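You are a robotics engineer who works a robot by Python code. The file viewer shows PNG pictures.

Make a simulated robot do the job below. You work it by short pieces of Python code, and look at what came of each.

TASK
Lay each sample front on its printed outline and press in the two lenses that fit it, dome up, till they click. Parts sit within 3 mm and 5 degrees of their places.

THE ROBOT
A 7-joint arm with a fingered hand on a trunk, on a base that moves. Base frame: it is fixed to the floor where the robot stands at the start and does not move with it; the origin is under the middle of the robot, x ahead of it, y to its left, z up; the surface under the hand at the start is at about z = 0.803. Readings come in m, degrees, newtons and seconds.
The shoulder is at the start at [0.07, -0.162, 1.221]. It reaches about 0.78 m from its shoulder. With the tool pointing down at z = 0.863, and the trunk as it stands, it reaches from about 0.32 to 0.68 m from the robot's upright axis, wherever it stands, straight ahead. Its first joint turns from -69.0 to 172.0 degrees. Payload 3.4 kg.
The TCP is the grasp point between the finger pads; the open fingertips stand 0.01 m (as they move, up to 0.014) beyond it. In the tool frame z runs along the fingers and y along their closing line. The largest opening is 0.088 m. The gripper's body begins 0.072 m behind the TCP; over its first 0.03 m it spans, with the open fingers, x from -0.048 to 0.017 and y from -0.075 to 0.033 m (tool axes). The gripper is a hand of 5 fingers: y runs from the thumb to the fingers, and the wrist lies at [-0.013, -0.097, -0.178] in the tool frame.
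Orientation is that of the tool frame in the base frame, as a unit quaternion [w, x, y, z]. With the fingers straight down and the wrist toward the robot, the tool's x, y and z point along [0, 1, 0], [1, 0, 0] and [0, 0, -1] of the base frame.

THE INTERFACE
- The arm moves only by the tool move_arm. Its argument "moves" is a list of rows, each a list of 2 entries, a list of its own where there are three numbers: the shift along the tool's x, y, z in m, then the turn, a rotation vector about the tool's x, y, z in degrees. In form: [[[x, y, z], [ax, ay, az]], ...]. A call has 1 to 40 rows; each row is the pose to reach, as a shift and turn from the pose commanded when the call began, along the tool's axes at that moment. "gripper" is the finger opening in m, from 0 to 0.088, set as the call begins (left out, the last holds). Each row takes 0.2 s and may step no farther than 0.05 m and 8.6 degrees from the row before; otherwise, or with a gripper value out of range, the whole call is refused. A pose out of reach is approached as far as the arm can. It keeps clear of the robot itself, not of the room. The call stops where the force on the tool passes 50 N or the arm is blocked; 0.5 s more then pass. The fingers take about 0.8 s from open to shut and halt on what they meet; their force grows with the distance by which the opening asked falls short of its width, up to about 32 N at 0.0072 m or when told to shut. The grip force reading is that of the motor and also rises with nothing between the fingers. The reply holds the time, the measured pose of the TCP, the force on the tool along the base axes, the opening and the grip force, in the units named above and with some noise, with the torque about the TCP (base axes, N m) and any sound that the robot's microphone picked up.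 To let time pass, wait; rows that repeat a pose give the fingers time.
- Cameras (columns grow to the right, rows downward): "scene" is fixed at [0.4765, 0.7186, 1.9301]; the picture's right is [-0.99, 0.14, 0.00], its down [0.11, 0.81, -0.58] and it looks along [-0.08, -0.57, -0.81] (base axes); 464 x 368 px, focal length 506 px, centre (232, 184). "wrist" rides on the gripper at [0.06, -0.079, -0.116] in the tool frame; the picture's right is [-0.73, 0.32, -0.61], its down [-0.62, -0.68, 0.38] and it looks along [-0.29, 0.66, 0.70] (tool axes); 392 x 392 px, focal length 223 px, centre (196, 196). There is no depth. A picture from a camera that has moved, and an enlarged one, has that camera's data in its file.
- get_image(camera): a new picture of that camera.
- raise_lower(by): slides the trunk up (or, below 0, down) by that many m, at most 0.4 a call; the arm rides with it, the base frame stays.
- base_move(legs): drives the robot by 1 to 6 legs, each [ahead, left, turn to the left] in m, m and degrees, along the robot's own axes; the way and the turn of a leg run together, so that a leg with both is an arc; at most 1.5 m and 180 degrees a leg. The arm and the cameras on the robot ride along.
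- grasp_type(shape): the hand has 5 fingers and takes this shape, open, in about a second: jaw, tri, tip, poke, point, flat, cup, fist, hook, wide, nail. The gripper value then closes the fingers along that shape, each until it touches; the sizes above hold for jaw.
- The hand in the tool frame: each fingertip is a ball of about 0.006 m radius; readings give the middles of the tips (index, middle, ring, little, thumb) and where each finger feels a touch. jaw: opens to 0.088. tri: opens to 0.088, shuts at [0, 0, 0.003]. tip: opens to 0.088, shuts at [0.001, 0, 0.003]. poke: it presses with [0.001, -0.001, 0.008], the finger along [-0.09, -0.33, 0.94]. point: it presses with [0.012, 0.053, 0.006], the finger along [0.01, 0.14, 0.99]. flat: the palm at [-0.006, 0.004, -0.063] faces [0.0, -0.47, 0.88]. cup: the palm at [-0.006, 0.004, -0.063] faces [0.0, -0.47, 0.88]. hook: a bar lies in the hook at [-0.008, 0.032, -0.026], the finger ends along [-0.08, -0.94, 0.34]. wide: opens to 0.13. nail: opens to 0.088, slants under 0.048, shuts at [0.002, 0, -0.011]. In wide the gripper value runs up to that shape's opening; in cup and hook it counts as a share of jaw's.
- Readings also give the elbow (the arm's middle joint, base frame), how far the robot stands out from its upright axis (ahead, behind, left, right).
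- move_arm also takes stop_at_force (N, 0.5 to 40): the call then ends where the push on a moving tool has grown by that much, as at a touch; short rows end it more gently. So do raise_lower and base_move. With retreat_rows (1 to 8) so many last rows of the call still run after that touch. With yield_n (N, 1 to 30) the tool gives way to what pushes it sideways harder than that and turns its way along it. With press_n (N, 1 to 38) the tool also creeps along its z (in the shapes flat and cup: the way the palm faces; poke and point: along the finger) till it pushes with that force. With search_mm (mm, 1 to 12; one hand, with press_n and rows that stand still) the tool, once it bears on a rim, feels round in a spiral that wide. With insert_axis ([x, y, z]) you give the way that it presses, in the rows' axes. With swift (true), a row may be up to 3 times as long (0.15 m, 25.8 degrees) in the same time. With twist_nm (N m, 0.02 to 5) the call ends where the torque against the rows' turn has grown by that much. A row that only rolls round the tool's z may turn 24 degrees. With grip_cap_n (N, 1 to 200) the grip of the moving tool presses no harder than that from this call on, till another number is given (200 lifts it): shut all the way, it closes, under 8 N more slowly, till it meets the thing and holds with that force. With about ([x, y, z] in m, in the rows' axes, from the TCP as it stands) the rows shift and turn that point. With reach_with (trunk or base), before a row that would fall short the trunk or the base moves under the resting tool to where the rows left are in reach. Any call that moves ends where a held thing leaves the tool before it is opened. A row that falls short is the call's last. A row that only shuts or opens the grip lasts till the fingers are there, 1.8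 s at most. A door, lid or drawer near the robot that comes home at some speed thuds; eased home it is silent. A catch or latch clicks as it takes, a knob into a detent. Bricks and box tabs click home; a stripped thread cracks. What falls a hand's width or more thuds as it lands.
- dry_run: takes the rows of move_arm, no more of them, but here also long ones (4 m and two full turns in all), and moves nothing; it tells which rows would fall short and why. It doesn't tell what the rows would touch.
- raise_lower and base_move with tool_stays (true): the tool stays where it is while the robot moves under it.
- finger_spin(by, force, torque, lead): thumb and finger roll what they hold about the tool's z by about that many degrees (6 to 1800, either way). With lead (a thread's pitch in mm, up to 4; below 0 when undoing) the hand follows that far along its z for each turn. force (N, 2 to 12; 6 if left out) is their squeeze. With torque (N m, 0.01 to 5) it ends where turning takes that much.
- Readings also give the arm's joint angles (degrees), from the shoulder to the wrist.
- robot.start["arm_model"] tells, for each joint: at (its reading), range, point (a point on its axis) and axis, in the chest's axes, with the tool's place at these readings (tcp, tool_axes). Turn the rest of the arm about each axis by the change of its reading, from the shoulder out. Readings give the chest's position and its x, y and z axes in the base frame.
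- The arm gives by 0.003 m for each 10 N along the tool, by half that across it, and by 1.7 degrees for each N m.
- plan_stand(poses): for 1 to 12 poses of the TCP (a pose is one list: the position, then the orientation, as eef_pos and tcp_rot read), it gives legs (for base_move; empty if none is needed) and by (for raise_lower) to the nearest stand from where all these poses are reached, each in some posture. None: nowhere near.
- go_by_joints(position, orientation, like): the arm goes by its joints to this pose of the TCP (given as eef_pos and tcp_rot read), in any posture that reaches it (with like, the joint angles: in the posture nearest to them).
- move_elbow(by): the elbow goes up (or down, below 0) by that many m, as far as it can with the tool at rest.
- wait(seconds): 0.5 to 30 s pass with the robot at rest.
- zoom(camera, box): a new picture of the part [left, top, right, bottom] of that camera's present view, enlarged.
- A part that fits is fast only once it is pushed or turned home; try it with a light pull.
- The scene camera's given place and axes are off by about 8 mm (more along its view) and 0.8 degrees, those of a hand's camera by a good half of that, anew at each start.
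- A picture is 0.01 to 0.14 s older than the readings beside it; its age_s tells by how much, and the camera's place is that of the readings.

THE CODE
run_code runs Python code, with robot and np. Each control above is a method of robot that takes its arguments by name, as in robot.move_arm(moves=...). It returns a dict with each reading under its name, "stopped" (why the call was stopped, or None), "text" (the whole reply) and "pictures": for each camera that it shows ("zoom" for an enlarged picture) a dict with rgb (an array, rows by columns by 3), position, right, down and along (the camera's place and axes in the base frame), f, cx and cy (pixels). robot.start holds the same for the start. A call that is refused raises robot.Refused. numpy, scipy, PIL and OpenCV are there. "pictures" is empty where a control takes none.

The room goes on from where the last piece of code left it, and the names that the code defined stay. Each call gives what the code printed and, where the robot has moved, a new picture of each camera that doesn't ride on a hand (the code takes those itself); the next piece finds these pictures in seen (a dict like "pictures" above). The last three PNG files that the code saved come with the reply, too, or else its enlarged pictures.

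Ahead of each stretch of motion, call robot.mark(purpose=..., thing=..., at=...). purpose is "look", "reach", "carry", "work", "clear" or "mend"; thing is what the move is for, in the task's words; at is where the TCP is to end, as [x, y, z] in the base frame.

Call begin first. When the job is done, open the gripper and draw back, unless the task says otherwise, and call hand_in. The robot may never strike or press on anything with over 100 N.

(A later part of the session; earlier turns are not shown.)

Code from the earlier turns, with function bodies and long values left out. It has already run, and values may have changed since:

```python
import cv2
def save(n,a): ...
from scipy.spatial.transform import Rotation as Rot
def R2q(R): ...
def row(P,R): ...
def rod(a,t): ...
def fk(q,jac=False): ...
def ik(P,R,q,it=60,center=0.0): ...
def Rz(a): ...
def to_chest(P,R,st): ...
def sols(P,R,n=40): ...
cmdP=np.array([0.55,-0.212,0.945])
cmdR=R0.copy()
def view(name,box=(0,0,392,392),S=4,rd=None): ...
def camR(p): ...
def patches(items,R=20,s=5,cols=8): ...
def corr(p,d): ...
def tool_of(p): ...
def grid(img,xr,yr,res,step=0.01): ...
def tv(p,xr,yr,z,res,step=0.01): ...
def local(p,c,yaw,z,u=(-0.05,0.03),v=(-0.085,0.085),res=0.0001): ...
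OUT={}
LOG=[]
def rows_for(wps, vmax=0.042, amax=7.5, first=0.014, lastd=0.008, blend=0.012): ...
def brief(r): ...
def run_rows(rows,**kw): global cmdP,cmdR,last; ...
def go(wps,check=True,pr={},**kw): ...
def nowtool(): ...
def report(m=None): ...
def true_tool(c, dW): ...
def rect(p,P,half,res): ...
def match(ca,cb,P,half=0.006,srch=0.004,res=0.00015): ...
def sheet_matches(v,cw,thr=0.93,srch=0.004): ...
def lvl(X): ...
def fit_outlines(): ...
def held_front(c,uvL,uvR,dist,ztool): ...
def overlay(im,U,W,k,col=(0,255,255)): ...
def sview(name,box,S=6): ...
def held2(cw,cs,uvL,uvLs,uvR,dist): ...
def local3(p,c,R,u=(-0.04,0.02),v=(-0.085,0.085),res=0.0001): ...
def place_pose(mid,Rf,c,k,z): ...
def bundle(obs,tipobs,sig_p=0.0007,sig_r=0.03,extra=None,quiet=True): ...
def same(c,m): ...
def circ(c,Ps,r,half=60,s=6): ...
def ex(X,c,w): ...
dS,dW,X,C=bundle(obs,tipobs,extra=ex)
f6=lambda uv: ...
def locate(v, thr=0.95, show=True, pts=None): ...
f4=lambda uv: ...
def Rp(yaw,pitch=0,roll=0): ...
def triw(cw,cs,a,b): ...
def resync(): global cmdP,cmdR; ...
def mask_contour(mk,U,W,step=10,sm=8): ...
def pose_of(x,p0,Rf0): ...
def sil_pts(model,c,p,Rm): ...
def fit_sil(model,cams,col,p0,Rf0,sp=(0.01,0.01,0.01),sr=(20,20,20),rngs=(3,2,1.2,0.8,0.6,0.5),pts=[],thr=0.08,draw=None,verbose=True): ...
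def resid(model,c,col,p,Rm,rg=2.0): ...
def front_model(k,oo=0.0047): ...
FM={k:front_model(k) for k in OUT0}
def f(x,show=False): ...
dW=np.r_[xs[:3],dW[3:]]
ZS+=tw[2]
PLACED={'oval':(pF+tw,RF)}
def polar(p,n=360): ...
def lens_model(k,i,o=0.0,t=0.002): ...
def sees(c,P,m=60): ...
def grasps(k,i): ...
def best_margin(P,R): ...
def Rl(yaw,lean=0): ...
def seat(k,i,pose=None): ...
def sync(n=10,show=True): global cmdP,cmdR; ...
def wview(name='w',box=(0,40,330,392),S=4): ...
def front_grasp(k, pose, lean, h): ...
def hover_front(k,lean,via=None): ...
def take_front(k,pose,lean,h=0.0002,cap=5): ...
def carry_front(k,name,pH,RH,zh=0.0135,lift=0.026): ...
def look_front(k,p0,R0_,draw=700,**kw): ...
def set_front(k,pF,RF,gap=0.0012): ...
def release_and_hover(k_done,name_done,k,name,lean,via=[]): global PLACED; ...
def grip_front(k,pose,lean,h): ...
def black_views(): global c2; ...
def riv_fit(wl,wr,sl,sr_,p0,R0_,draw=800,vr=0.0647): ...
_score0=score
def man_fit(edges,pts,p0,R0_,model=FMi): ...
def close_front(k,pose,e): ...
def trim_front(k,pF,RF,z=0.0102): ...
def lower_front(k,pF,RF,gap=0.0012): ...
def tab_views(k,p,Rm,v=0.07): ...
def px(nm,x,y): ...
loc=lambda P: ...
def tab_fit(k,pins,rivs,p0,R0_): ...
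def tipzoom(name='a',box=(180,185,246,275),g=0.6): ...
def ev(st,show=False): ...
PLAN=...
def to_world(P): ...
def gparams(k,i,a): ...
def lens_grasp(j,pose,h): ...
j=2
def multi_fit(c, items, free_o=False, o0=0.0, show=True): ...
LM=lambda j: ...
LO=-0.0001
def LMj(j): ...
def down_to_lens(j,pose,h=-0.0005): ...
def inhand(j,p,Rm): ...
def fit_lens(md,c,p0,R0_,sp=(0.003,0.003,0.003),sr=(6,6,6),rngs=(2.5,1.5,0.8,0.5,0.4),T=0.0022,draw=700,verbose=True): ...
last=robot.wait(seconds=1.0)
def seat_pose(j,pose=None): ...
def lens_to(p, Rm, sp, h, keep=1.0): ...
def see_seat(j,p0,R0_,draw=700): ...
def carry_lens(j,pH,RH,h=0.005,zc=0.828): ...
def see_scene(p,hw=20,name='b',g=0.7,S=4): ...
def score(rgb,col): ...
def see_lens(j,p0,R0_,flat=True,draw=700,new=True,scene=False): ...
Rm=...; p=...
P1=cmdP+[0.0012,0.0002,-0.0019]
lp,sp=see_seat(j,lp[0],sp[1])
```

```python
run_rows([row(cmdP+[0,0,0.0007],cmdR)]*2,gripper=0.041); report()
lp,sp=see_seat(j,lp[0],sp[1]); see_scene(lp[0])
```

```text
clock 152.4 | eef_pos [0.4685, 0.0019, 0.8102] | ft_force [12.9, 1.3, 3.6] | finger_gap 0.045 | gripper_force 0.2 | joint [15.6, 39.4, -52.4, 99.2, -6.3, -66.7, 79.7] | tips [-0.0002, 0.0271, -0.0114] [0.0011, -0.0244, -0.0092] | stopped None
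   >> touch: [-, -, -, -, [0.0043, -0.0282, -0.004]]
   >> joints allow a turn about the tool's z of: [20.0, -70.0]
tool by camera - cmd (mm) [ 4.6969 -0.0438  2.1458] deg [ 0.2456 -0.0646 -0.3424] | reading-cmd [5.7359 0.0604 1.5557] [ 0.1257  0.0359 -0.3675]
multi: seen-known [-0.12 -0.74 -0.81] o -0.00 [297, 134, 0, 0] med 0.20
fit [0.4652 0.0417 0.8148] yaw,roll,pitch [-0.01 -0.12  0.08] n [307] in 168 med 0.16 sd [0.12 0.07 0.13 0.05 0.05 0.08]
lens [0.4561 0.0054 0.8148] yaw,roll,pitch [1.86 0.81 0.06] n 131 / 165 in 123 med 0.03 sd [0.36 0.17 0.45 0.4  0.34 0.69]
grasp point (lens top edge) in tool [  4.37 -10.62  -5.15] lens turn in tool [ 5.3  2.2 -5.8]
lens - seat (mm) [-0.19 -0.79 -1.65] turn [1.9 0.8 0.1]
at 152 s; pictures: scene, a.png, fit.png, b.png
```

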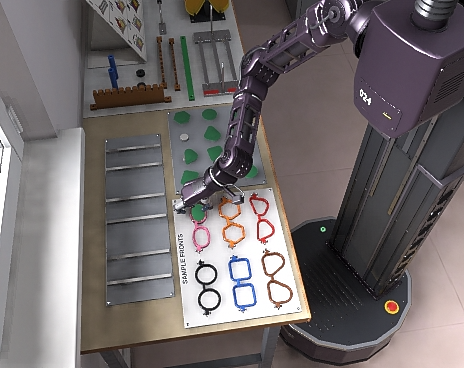

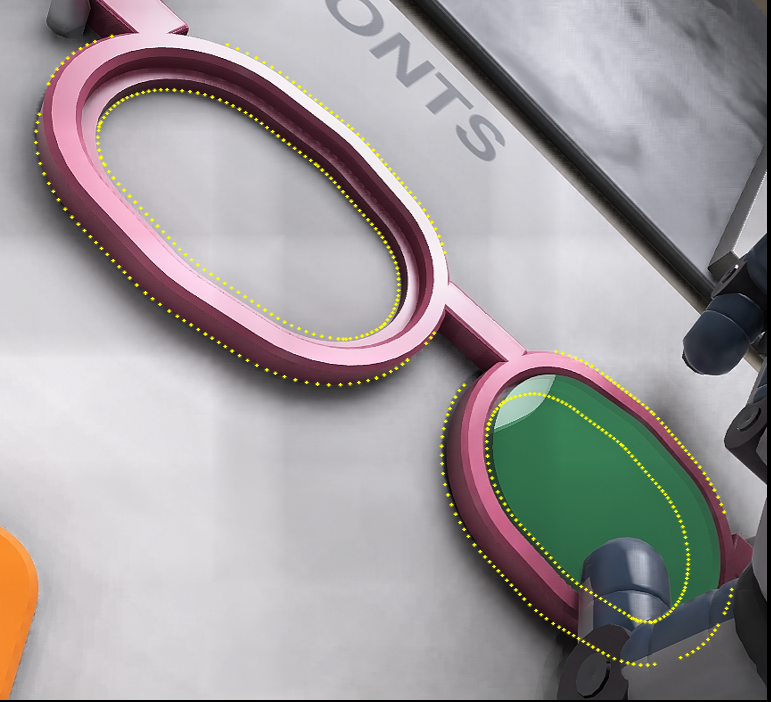

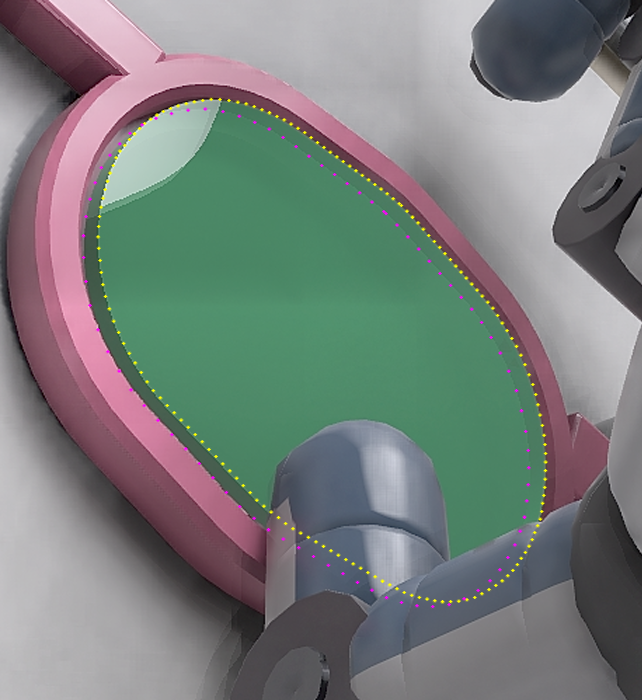

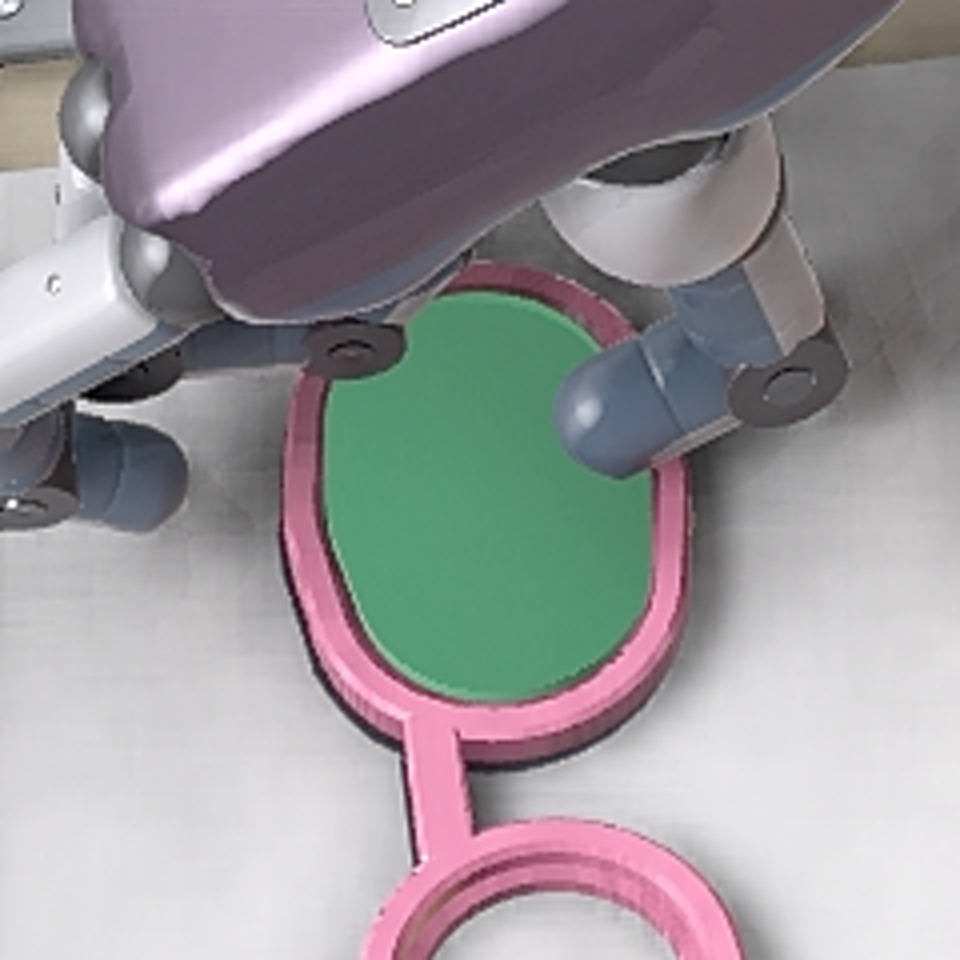

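```python
run_rows([row(cmdP,cmdR)]*2+[row(cmdP+[0,0,0.0005*n],cmdR) for n in range(1,5)],gripper=0.036); report()
lp,sp=see_seat(j,lp[0],sp[1]); see_scene(lp[0])
```

```text
clock 154.0 | eef_pos [0.4605, 0.0028, 0.8115] | ft_force [0.1, -0.2, 2.3] | finger_gap 0.0383 | gripper_force 0.1 | joint [15.3, 39.5, -52.6, 99.8, -6.2, -67.1, 79.6] | tips [0.0003, 0.0243, -0.0114] [0.0013, -0.0268, -0.0111] | stopped None
   >> touch: [-, -, -, -, [-0.0016, -0.025, -0.006]]
   >> joints allow a turn about the tool's z of: [20.0, -70.0]
tool by camera - cmd (mm) [-1.7647  0.8609  1.1355] deg [ 0.2727  0.2931 -0.1276] | reading-cmd [-2.2641  0.9604  0.8557] [ 0.2698  0.2104 -0.122 ]
multi: seen-known [-0.31 -0.2  -0.66] o -0.00 [303, 181, 0, 0] med 0.18
fit [0.4651 0.0422 0.8149] yaw,roll,pitch [ 0.14 -0.13  0.09] n [279] in 154 med 0.14 sd [0.11 0.06 0.14 0.05 0.05 0.08]
lens [0.4485 0.0072 0.8173] yaw,roll,pitch [5.31 0.1  0.8 ] n 132 / 165 in 123 med 0.02 sd [0.33 0.16 0.42 0.36 0.36 0.64]
   (outline fit differs by [ 0.8 -0.4 -0.9] [ 4.3 -0.5  0.2] )
grasp point (lens top edge) in tool [  5.43 -11.54  -6.63] lens turn in tool [ 5.8  1.6 -9.1]
lens - seat (mm) [-7.75  0.57  0.64] turn [5.2 0.1 0.8]
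at 154 s; pictures: scene, a.png, fit.png, b.png
```

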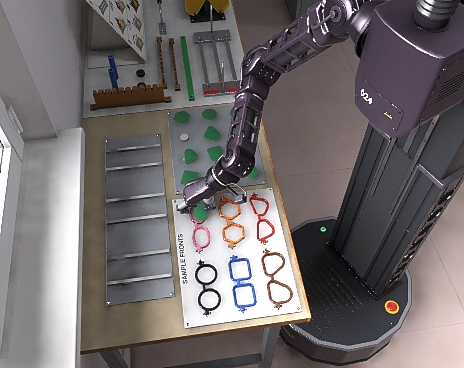

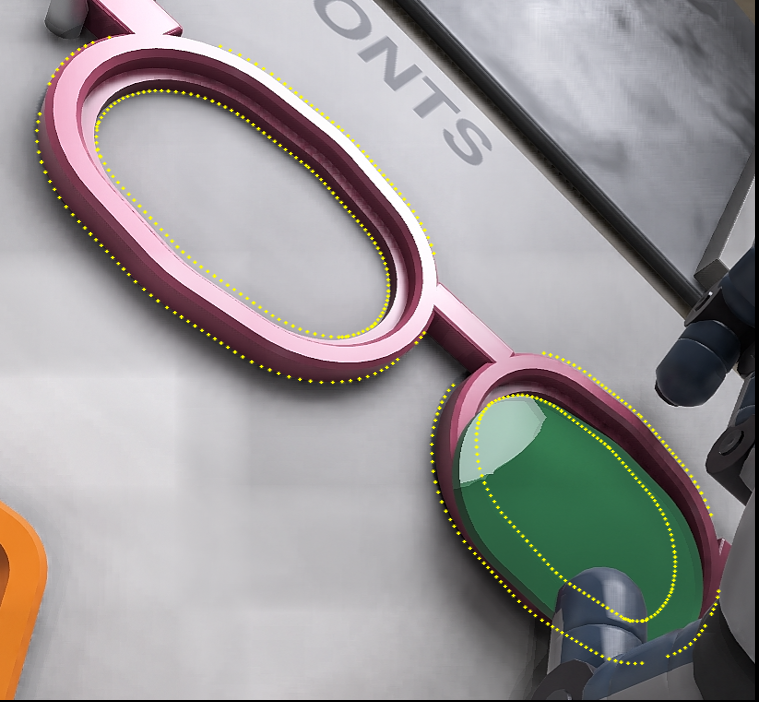

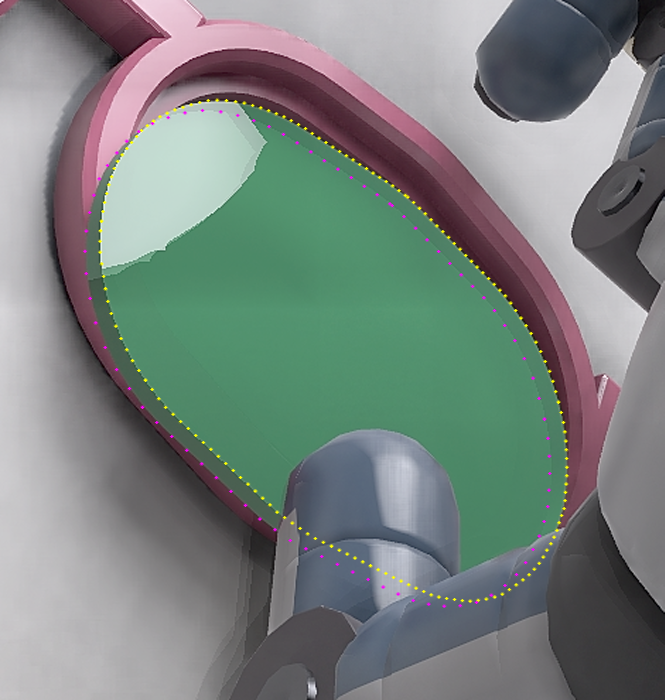

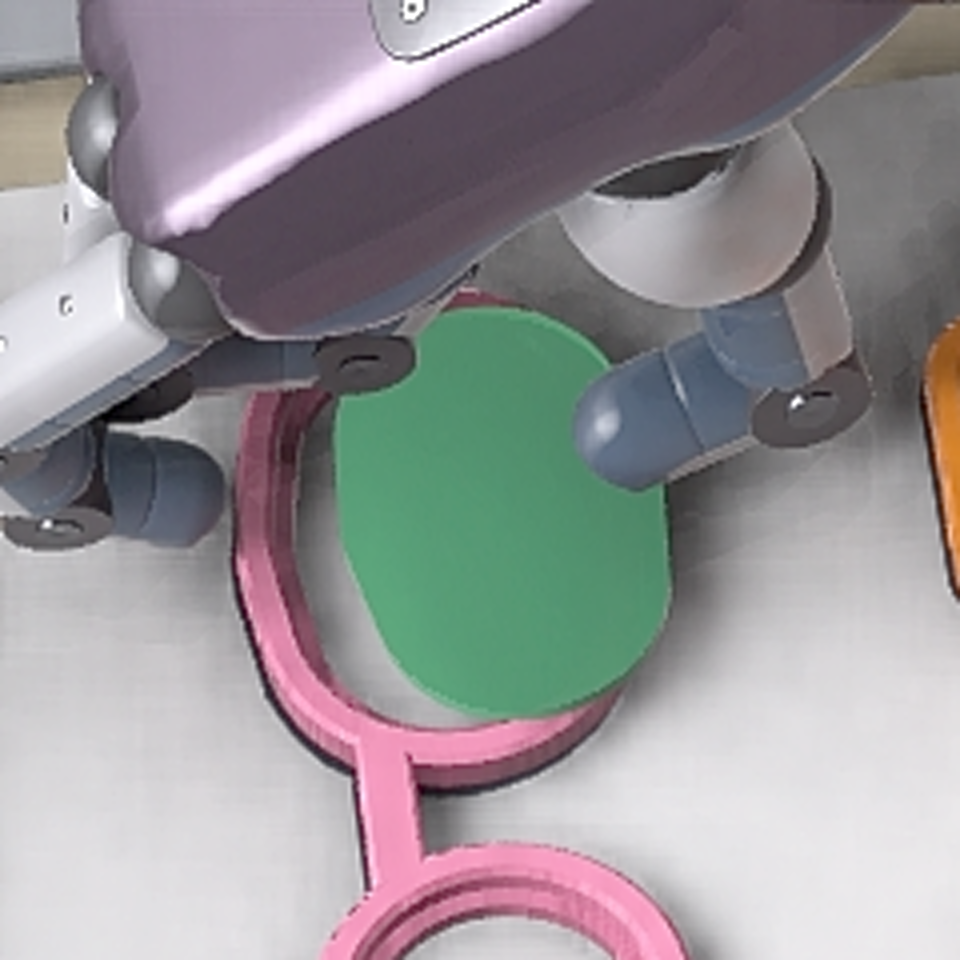

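```python
seen_=set()
for r,_,cp,cr in LOG:
    key=(r.get('shape'),round(r['finger_gap'],3))
    if key not in seen_ and r.get('shape') in ('nail','tip'): seen_.add(key); print(r['clock'],key,r['fingertips'][0],r['fingertips'][4])
print(robot.start.keys())
try: print(robot.dry_run(moves=[[[0,0,-0.01],[0,0,0]]],gripper=0.06)['text'])
except Exception as e: print(e)
save('a',np.zeros((8,8,3),np.uint8))
```

```text
6.4 ('tip', 0.03) [0.0007, 0.0207, 0.0028] [0.0002, -0.0218, 0.0018]
7.8 ('tip', 0.033) [-0.0008, 0.0214, 0.0035] [-0.0002, -0.0231, 0.0019]
9.3 ('tip', 0.004) [-0.0002, 0.0112, 0.0028] [0.0001, -0.009, 0.0024]
12.4 ('tip', 0.003) [0.0006, 0.0095, 0.0029] [0.0, -0.0064, 0.0023]
16.6 ('tip', 0.028) [-0.0003, 0.0186, 0.0023] [-0.0005, -0.0195, 0.0014]
21.9 ('tip', 0.027) [-0.0003, 0.0186, 0.0023] [0.0002, -0.0194, 0.0035]
39.4 ('nail', 0.033) [0.0009, 0.0219, -0.0114] [0.0018, -0.023, -0.012]
44.0 ('nail', 0.019) [0.0027, 0.0095, -0.0103] [0.0017, -0.0205, -0.0124]
45.1 ('nail', 0.017) [0.0025, 0.011, -0.0097] [0.0021, -0.0186, -0.0119]
46.9 ('nail', 0.015) [0.0026, 0.0104, -0.0098] [0.0005, -0.0186, -0.011]
49.9 ('nail', 0.037) [0.001, 0.0239, -0.0094] [0.0015, -0.0252, -0.0115]
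67.7 ('nail', 0.018) [0.0023, 0.0145, -0.0102] [0.0021, -0.0174, -0.0111]
70.2 ('nail', 0.035) [0.0013, 0.0228, -0.0116] [0.0004, -0.0243, -0.0117]
73.4 ('nail', 0.034) [0.0013, 0.0228, -0.0116] [0.001, -0.0229, -0.0118]
76.2 ('nail', 0.016) [0.0026, 0.0132, -0.01] [0.0011, -0.0171, -0.011]
92.6 ('nail', 0.0) [0.0028, 0.0039, -0.0105] [0.0011, -0.009, -0.0109]
138.2 ('nail', 0.046) [-0.0005, 0.0284, -0.0106] [0.0002, -0.0299, -0.0116]
141.6 ('nail', 0.03) [0.0012, 0.0192, -0.0109] [0.0011, -0.0226, -0.0124]
142.5 ('nail', 0.026) [0.0019, 0.0175, -0.0101] [0.0019, -0.0212, -0.0111]
143.2 ('nail', 0.025) [0.0019, 0.0175, -0.0101] [0.0019, -0.0212, -0.0111]
148.2 ('nail', 0.009) [0.0029, 0.0067, -0.0118] [0.0018, -0.0146, -0.011]
149.1 ('nail', 0.02) [0.0022, 0.0159, -0.0117] [0.002, -0.0154, -0.0121]
152.4 ('nail', 0.045) [-0.0002, 0.0271, -0.0114] [0.0011, -0.0244, -0.0092]
154.0 ('nail', 0.038) [0.0003, 0.0243, -0.0114] [0.0013, -0.0268, -0.0111]
dict_keys(['stopped', 'text', 'clock', 'eef_pos', 'tcp_rot', 'ft_force', 'torque', 'finger_gap', 'gripper_force', 'shape', 'fingertips', 'joint angles', 'elbow', 'trunk travel left (down, up)', 'robot x, y, heading', 'stands out', 'chest position', 'chest axes', 'pictures', 'arm_model'])
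every row is in reach
fingertips at the last pose, as now bent (base frame): [[0.484, 0.006, 0.834], [0.455, -0.004, 0.86], [0.453, -0.018, 0.867], [0.452, -0.027, 0.872], [0.433, 0.001, 0.829]]
at 154 s; pictures: scene, a.png
```

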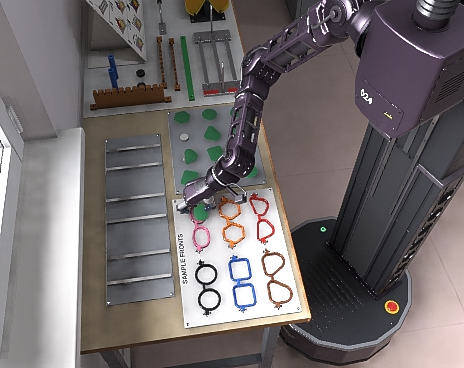

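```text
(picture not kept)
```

```python
Re=Rot.from_euler('ZXY',[5.2,0.0,0.0],degrees=True).as_matrix()
P1,R1=lens_to(lp[0],Re,sp,0.0055,keep=0.0); R1=sp[1]@Re.T@cmdR; P1=P1+R1@[0,0.0045,0]; print(P1-cmdP)
run_rows([row(cmdP+[0,0,0.004],cmdR),row((cmdP+P1)/2+[0,0,0.002],R1),row(P1,R1)],gripper=0.047); report()
lp,sp=see_seat(j,sp[0]+[0,0,0.0077],sp[1]); see_scene(lp[0])
```

```text
[ 0.01   -0.0008  0.0064]
clock 155.1 | eef_pos [0.471, 0.0013, 0.8164] | ft_force [-0.2, 0.4, -0.5] | finger_gap 0.0476 | gripper_force 0.0 | joint [16.1, 37.9, -50.7, 98.8, -5.7, -70.7, 80.7] | tips [0.0002, 0.0294, -0.0117] [0.0002, -0.0315, -0.0117] | stopped None
   >> touch: [-, -, -, -, [0.0009, -0.0297, -0.0055]]
   >> joints allow a turn about the tool's z of: [10.0, -70.0]
tool by camera - cmd (mm) [-0.3161  0.3248  0.7448] deg [0.3147 0.239  0.1004] | reading-cmd [-1.7816  0.2665 -0.6614] [0.1788 0.3096 0.146 ]
multi: seen-known [0.4  0.21 1.54] o -0.00 [334, 98, 0, 0] med 0.19
fit [0.4662 0.0423 0.8165] yaw,roll,pitch [-0.15 -0.13  0.07] n [334] in 188 med 0.16 sd [0.11 0.05 0.14 0.05 0.05 0.07]
lens [0.4573 0.0087 0.8207] yaw,roll,pitch [3.47 5.71 8.65] n 142 / 165 in 127 med 0.03 sd [0.28 0.19 0.41 0.38 0.23 0.69]
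grasp point (lens top edge) in tool [  7.24 -14.94  -4.34] lens turn in tool [ 13.4   7.6 -12.3]
lens - seat (mm) [0.05 1.95 2.45] turn [3.6 5.7 8.6]
at 155 s; pictures: scene, a.png, fit.png, b.png
```

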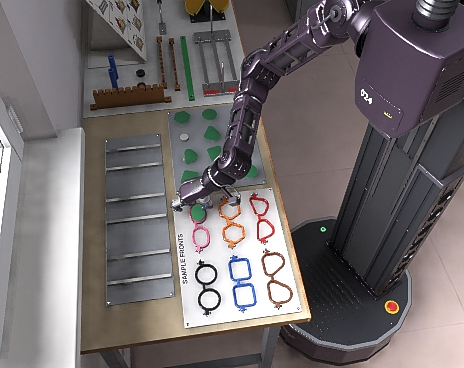

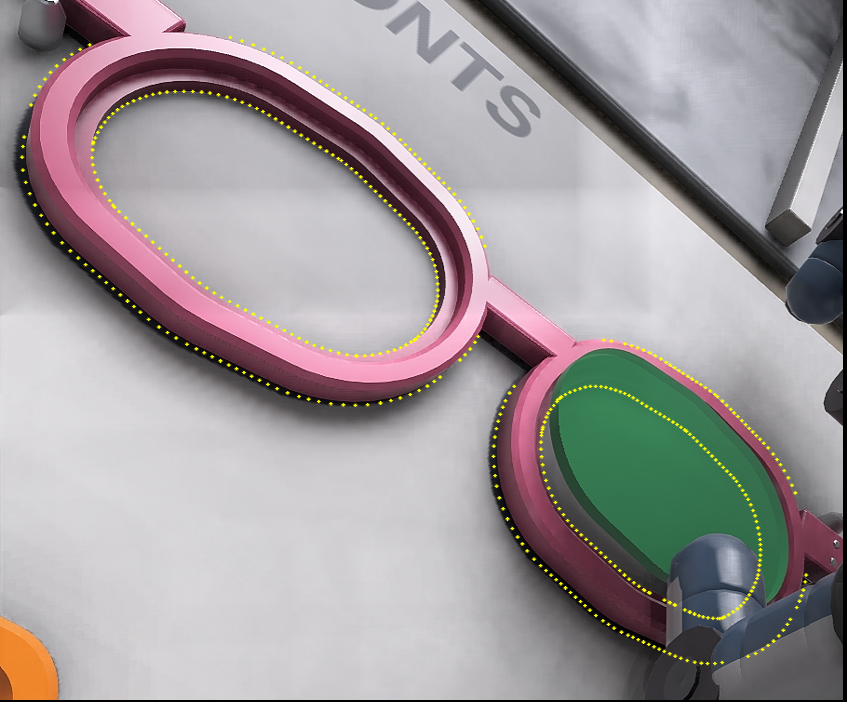

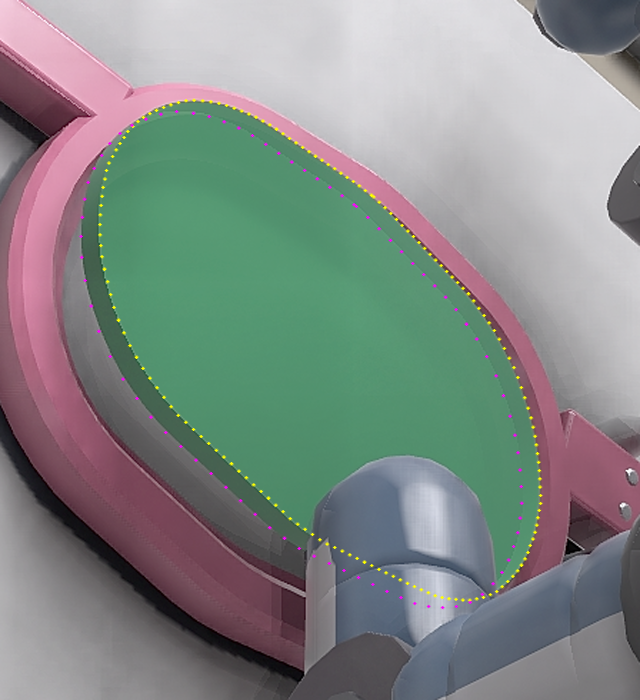

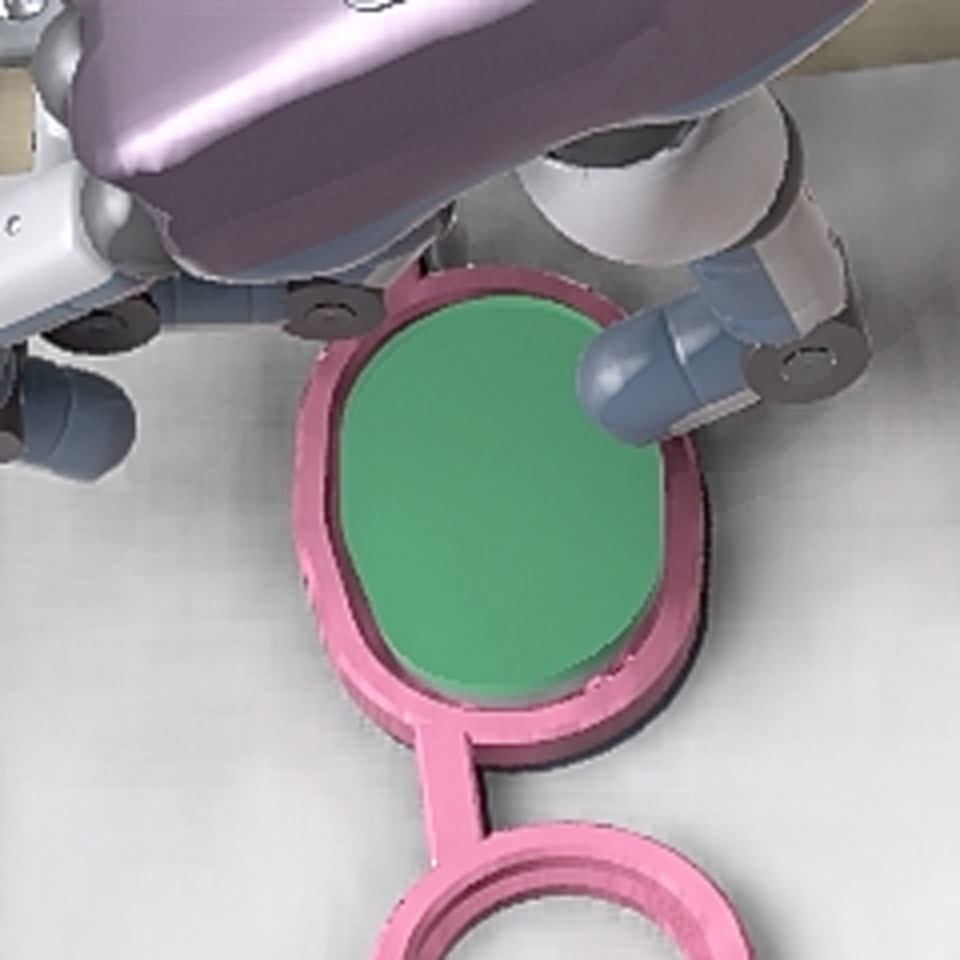

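```python
P1=cmdP+cmdR@[0,0.002,0]+[0,-0.001,0.0]
run_rows([row(P1,cmdR)]*2,gripper=0.051); report()
lp,sp=see_seat(j,lp[0],lp[1]); see_scene(lp[0])
```

```text
clock 156.4 | eef_pos [0.4736, 0.0015, 0.817] | ft_force [1.1, 0.8, 0.7] | finger_gap 0.0507 | gripper_force 0.0 | joint [16.4, 37.9, -50.6, 98.5, -5.4, -70.4, 80.5] | tips [0.0005, 0.0324, -0.0095] [-0.0001, -0.032, -0.0092] | stopped None
   >> joints allow a turn about the tool's z of: [10.0, -70.0]
tool by camera - cmd (mm) [-1.3332  0.0641  0.1355] deg [0.2961 0.332  0.1445] | reading-cmd [-1.1729  1.4721 -0.2473] [0.1712 0.3115 0.3079]
multi: seen-known [-0.77 -0.83  0.65] o -0.00 [340, 89, 0, 0] med 0.18
fit [0.465  0.0412 0.8156] yaw,roll,pitch [-0.09 -0.13  0.07] n [342] in 211 med 0.15 sd [0.1  0.06 0.14 0.05 0.05 0.07]
lens [0.4561 0.0073 0.8183] yaw,roll,pitch [2.05 3.09 8.67] n 141 / 165 in 130 med 0.03 sd [0.27 0.18 0.41 0.4  0.25 0.61]
grasp point (lens top edge) in tool [  7.16 -17.26  -2.6 ] lens turn in tool [ 13.4   5.1 -10.8]
lens - seat (mm) [-0.01  1.58  1.02] turn [2.1 3.1 8.7]
at 156 s; pictures: scene, a.png, fit.png, b.png
```

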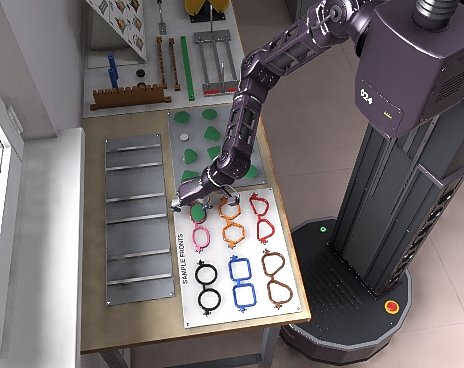

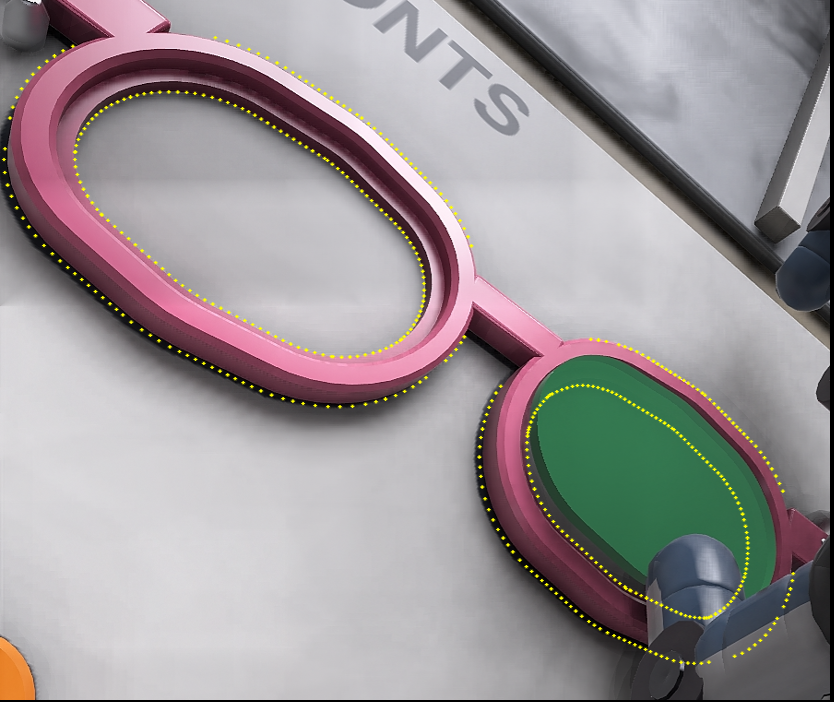

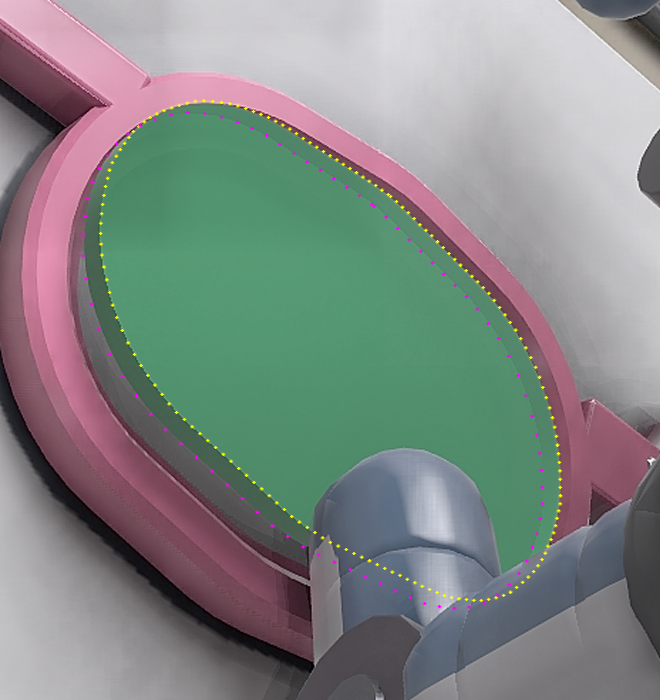

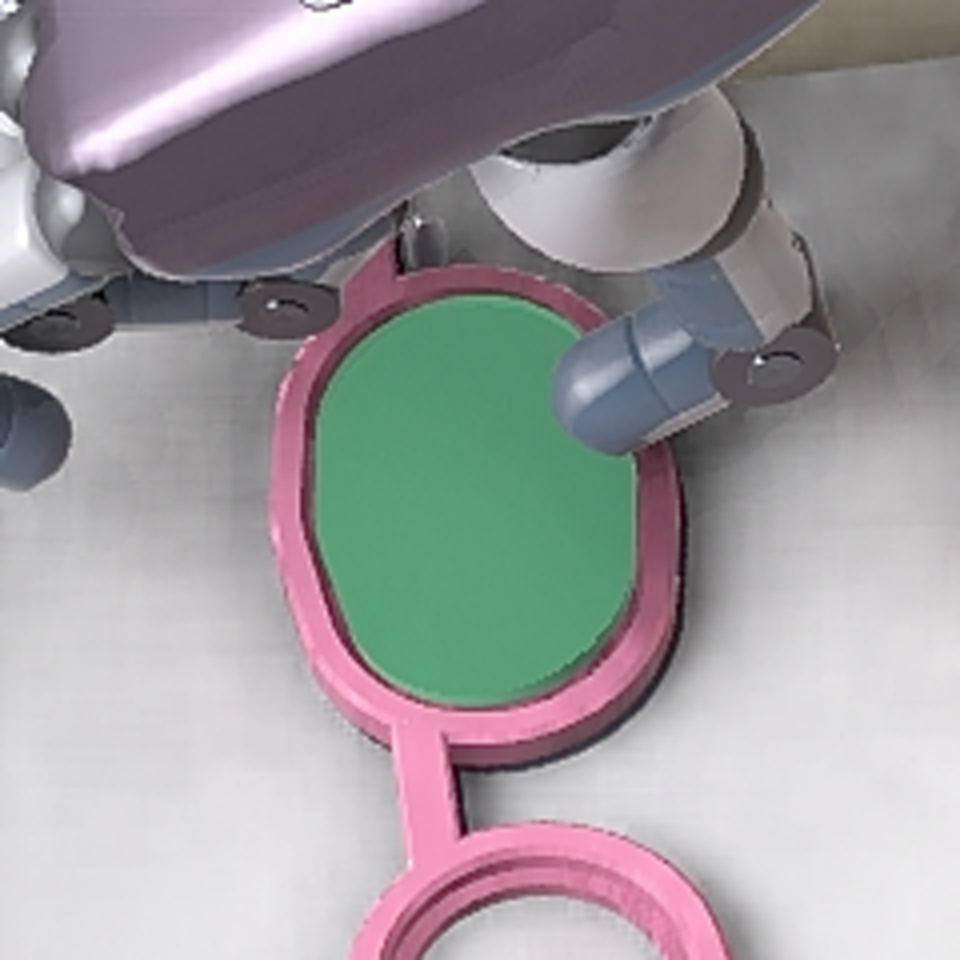

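```python
P1=cmdP+cmdR@[0,0.0012,0]+[0,0,0.002]
run_rows([row(P1,cmdR)]*2,gripper=0.056); report()
lp,sp=see_seat(j,sp[0]+[0,0,0.0015],Rot.from_euler('y',3,degrees=True).as_matrix()); see_scene(lp[0])
```

```text
clock 156.8 | eef_pos [0.4757, 0.0017, 0.8195] | ft_force [0.4, -0.1, 0.3] | finger_gap 0.0557 | gripper_force 0.1 | joint [16.5, 38.0, -50.5, 98.7, -5.2, -70.7, 80.3] | tips [0.0004, 0.0339, -0.0063] [-0.0005, -0.0355, -0.0068] | stopped None
   >> joints allow a turn about the tool's z of: [10.0, -70.0]
tool by camera - cmd (mm) [-0.7772 -0.2271  0.4628] deg [0.334  0.2803 0.1024] | reading-cmd [-0.2677  1.6755  0.1411] [0.1712 0.3115 0.3079]
multi: seen-known [ 0.15 -1.34  1.49] o -0.00 [319, 86, 0, 0] med 0.15
fit [0.4659 0.0407 0.8165] yaw,roll,pitch [-0.13 -0.13  0.08] n [342] in 193 med 0.17 sd [0.11 0.06 0.15 0.05 0.05 0.09]
lens [0.4548 0.0064 0.8185] yaw,roll,pitch [0.65 2.67 7.69] n 140 / 165 in 119 med 0.03 sd [0.31 0.21 0.5  0.44 0.32 0.62]
grasp point (lens top edge) in tool [  6.55 -20.44  -0.59] lens turn in tool [12.5  4.6 -9.4]
lens - seat (mm) [-2.08  1.22  0.3 ] turn [0.8 2.7 7.7]
at 157 s; pictures: scene, a.png, fit.png, b.png
```

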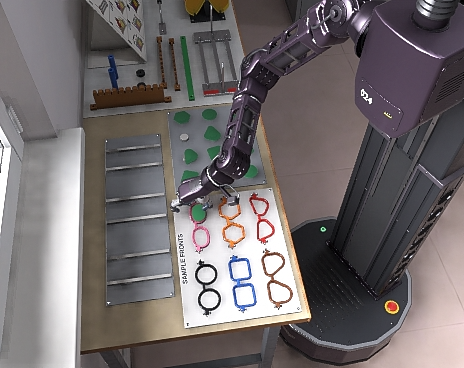

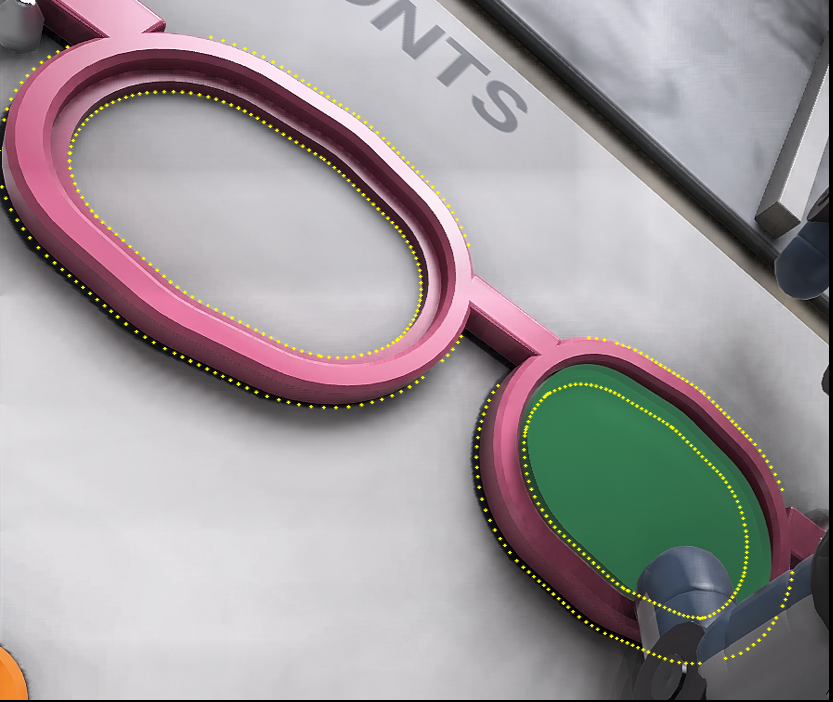

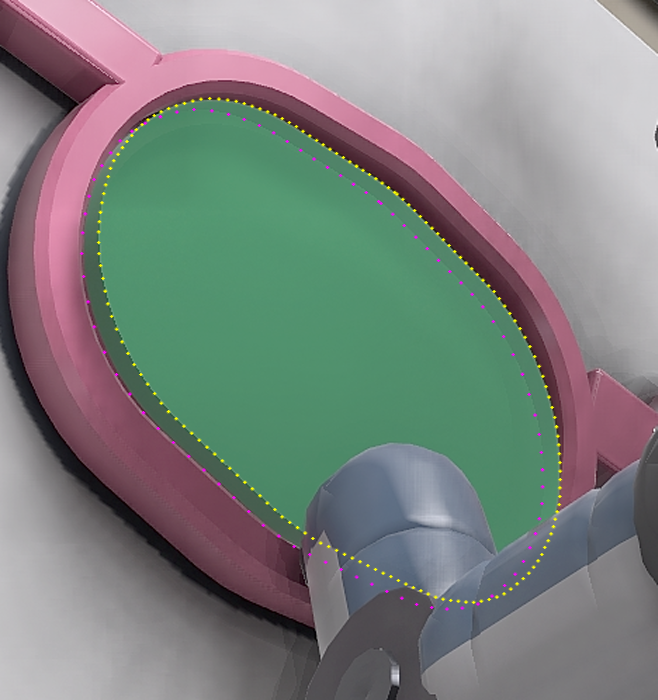

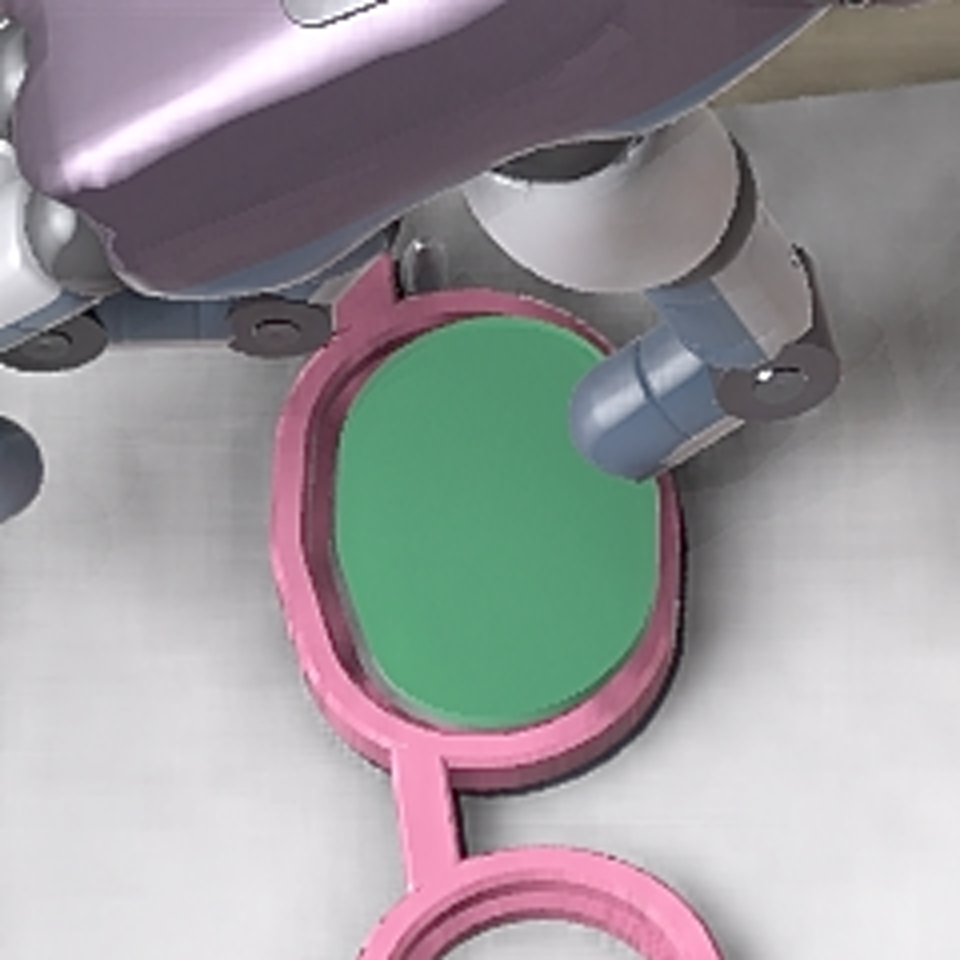

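```python
def shifted(c,d): c=dict(c); c['position']=c['position']-d; return c
def both_fit(j,p0,R0_,draw=700):
    k,i,a=PLAN[j]; wview(box=(0,40,330,392),S=4); cw=C['w']; see_scene(np.r_[OUT[k][0],ZS],hw=39,name=None)
    PLACED[k]=fit_sil(FM[k],[C['s1']],k,*PLACED[k],sp=(0.001,0.001,0.00005),sr=(0.05,0.05,0.5),rngs=(1.5,1,0.7,0.5))
    x=multi_fit(cw,[((lambda o,k=kk:FM[k]),kk,*PLACED[kk]) for kk in PLACED if kk!='round' and np.linalg.norm(PLACED[kk][0][:2]-cw['position'][:2])<0.17])
    cw=shifted(cw,x[:3]); md=lens_model(k,i,LO,0.0022); sp=seat_pose(j)
    p,Rm=fit_sil(md,[cw,C['s1']],'hue',p0,R0_,sp=(0.003,)*3,sr=(8,8,8),rngs=(3,2,1.2,0.8,0.6),draw=draw)
    P,R=true_tool(cw,dW); print('lens - seat (mm)',np.round((p-sp[0]-[0,0,0.0022])*1e3,2),'in tool',np.round(R.T@(p-P)*1e3,1)); return (p,Rm),sp,cw
lp2,sp2,cw=both_fit(j,lp[0],lp[1])
P,R=true_tool(cw,dW); print('thumb ball',P+R@np.array(last['fingertips'][4]),'seat',sp2[0])
tipzoom('a',box=(150,235,220,305))
```

```text
fit [0.4659 0.0422 0.8156] yaw,roll,pitch [ 0.21 -0.14  0.07] n [411] in 311 med 0.09 sd [0.03 0.05 0.05 0.04 0.05 0.04]
multi: seen-known [ 0.15 -1.52  0.98] o -0.00 [341, 86, 0, 0] med 0.14
fit [0.4551 0.0076 0.817 ] yaw,roll,pitch [0.09 2.4  7.69] n [129, 146] in 218 med 0.07 sd [0.05 0.08 0.1  0.19 0.25 0.35]
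lens - seat (mm) [-2.01  0.89 -0.25] in tool [  6.2 -20.   -0.1]
thumb ball [0.4391 0.001  0.8225] seat [0.4571 0.0067 0.8151]
at 157 s; pictures: fit.png, a.png
```

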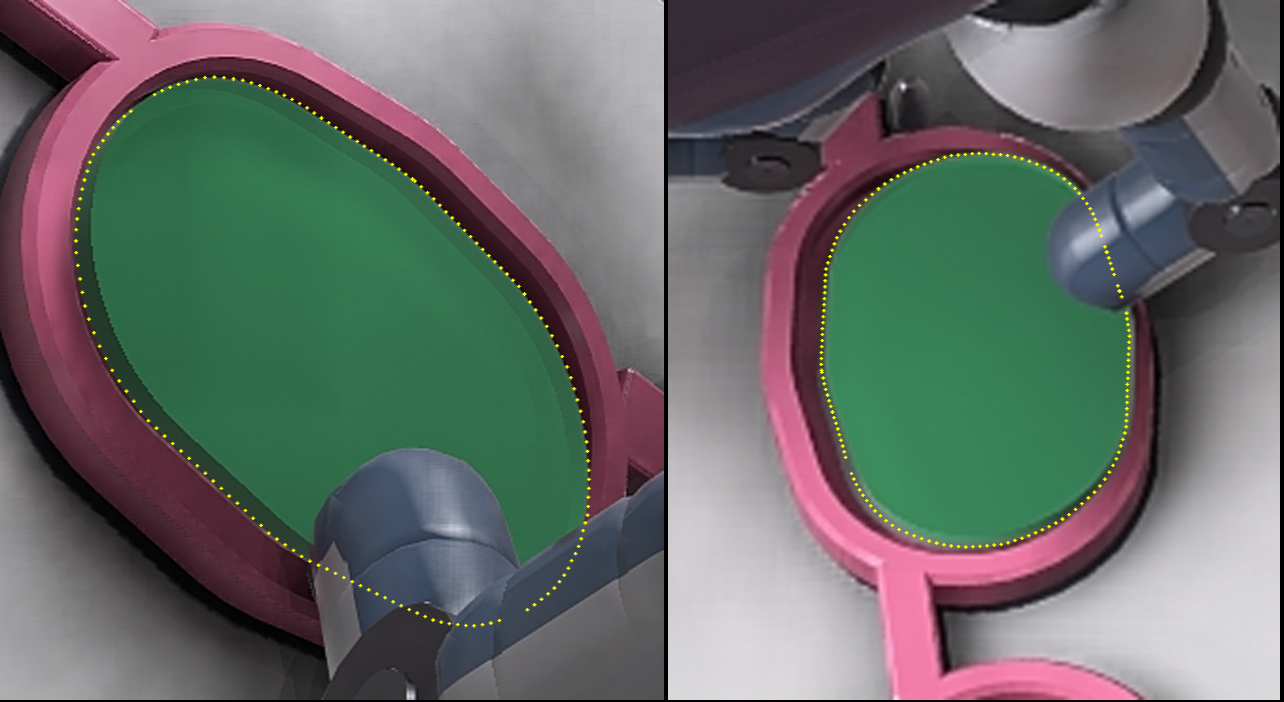

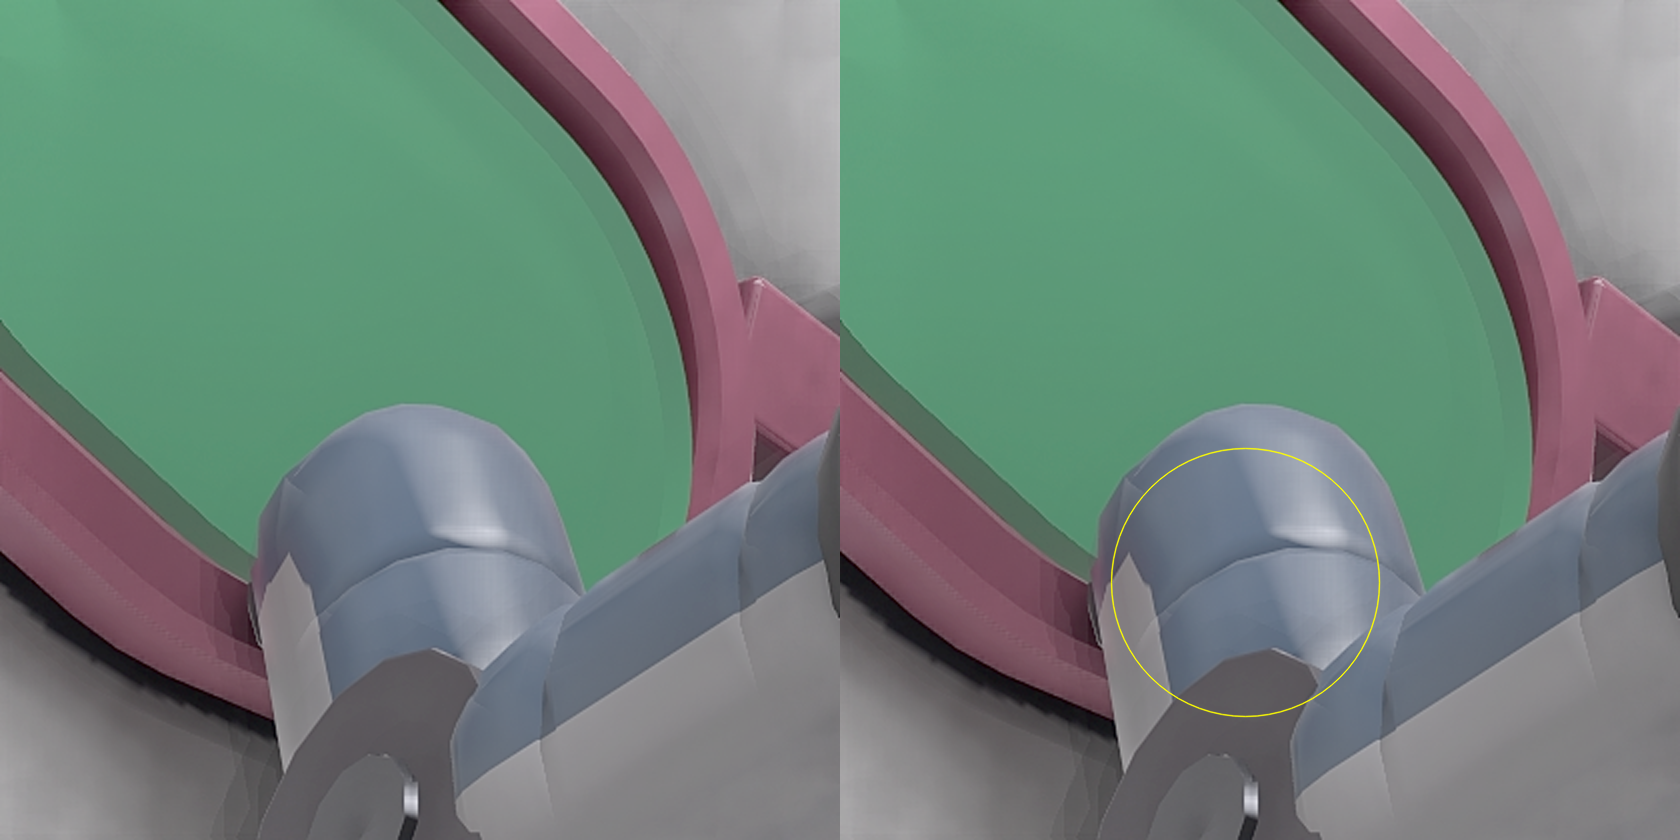

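```python
run_rows([row(cmdP+[0.0028,-0.0006,0.002],cmdR)]*2)
run_rows([row(cmdP+[0.003,0,0.003],cmdR)]*2,gripper=0.064); report()
lp2,sp2,cw=both_fit(j,sp2[0]+[0,0,0.002],lp2[1])
P,R=true_tool(cw,dW); print('thumb ball',P+R@np.array(last['fingertips'][4]),'seat',sp2[0])
```

```text
clock 157.6 | eef_pos [0.4777, 0.0003, 0.8204] | ft_force [0.8, 0.5, -0.1] | finger_gap 0.0558 | gripper_force 0.1 | joint [16.8, 38.2, -50.3, 98.7, -4.7, -70.7, 79.9] | tips [0.0004, 0.0339, -0.0063] [-0.0005, -0.0355, -0.0068] | stopped None
   >> joints allow a turn about the tool's z of: [10.0, -70.0]
clock 158.3 | eef_pos [0.4808, 0.0026, 0.825] | ft_force [-0.8, -0.7, -0.5] | finger_gap 0.063 | gripper_force 0.0 | joint [17.3, 38.1, -50.2, 98.7, -4.2, -70.9, 79.5] | tips [-0.0002, 0.0381, -0.0008] [0.0002, -0.0391, -0.0017] | stopped None
   >> joints allow a turn about the tool's z of: [10.0, -70.0]
tool by camera - cmd (mm) [-1.053   1.9404  0.2265] deg [0.3586 0.2218 0.1163] | reading-cmd [-0.9677  3.1755  0.6411] [0.1712 0.3115 0.3079]
fit [0.4659 0.0423 0.8156] yaw,roll,pitch [ 0.25 -0.14  0.06] n [407] in 278 med 0.10 sd [0.03 0.05 0.05 0.05 0.05 0.05]
multi: seen-known [ 0.14 -0.52  0.86] o -0.00 [341, 51, 0, 0] med 0.11
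fit [0.456  0.0078 0.8168] yaw,roll,pitch [-0.03  1.7   6.11] n [122, 145] in 236 med 0.06 sd [0.04 0.08 0.1  0.19 0.28 0.31]
lens - seat (mm) [-1.12  1.08 -0.48] in tool [  5.9 -25.1   4.6]
thumb ball [0.4415 0.0022 0.8219] seat [0.4571 0.0067 0.8151]
at 158 s; pictures: scene, fit.png
```

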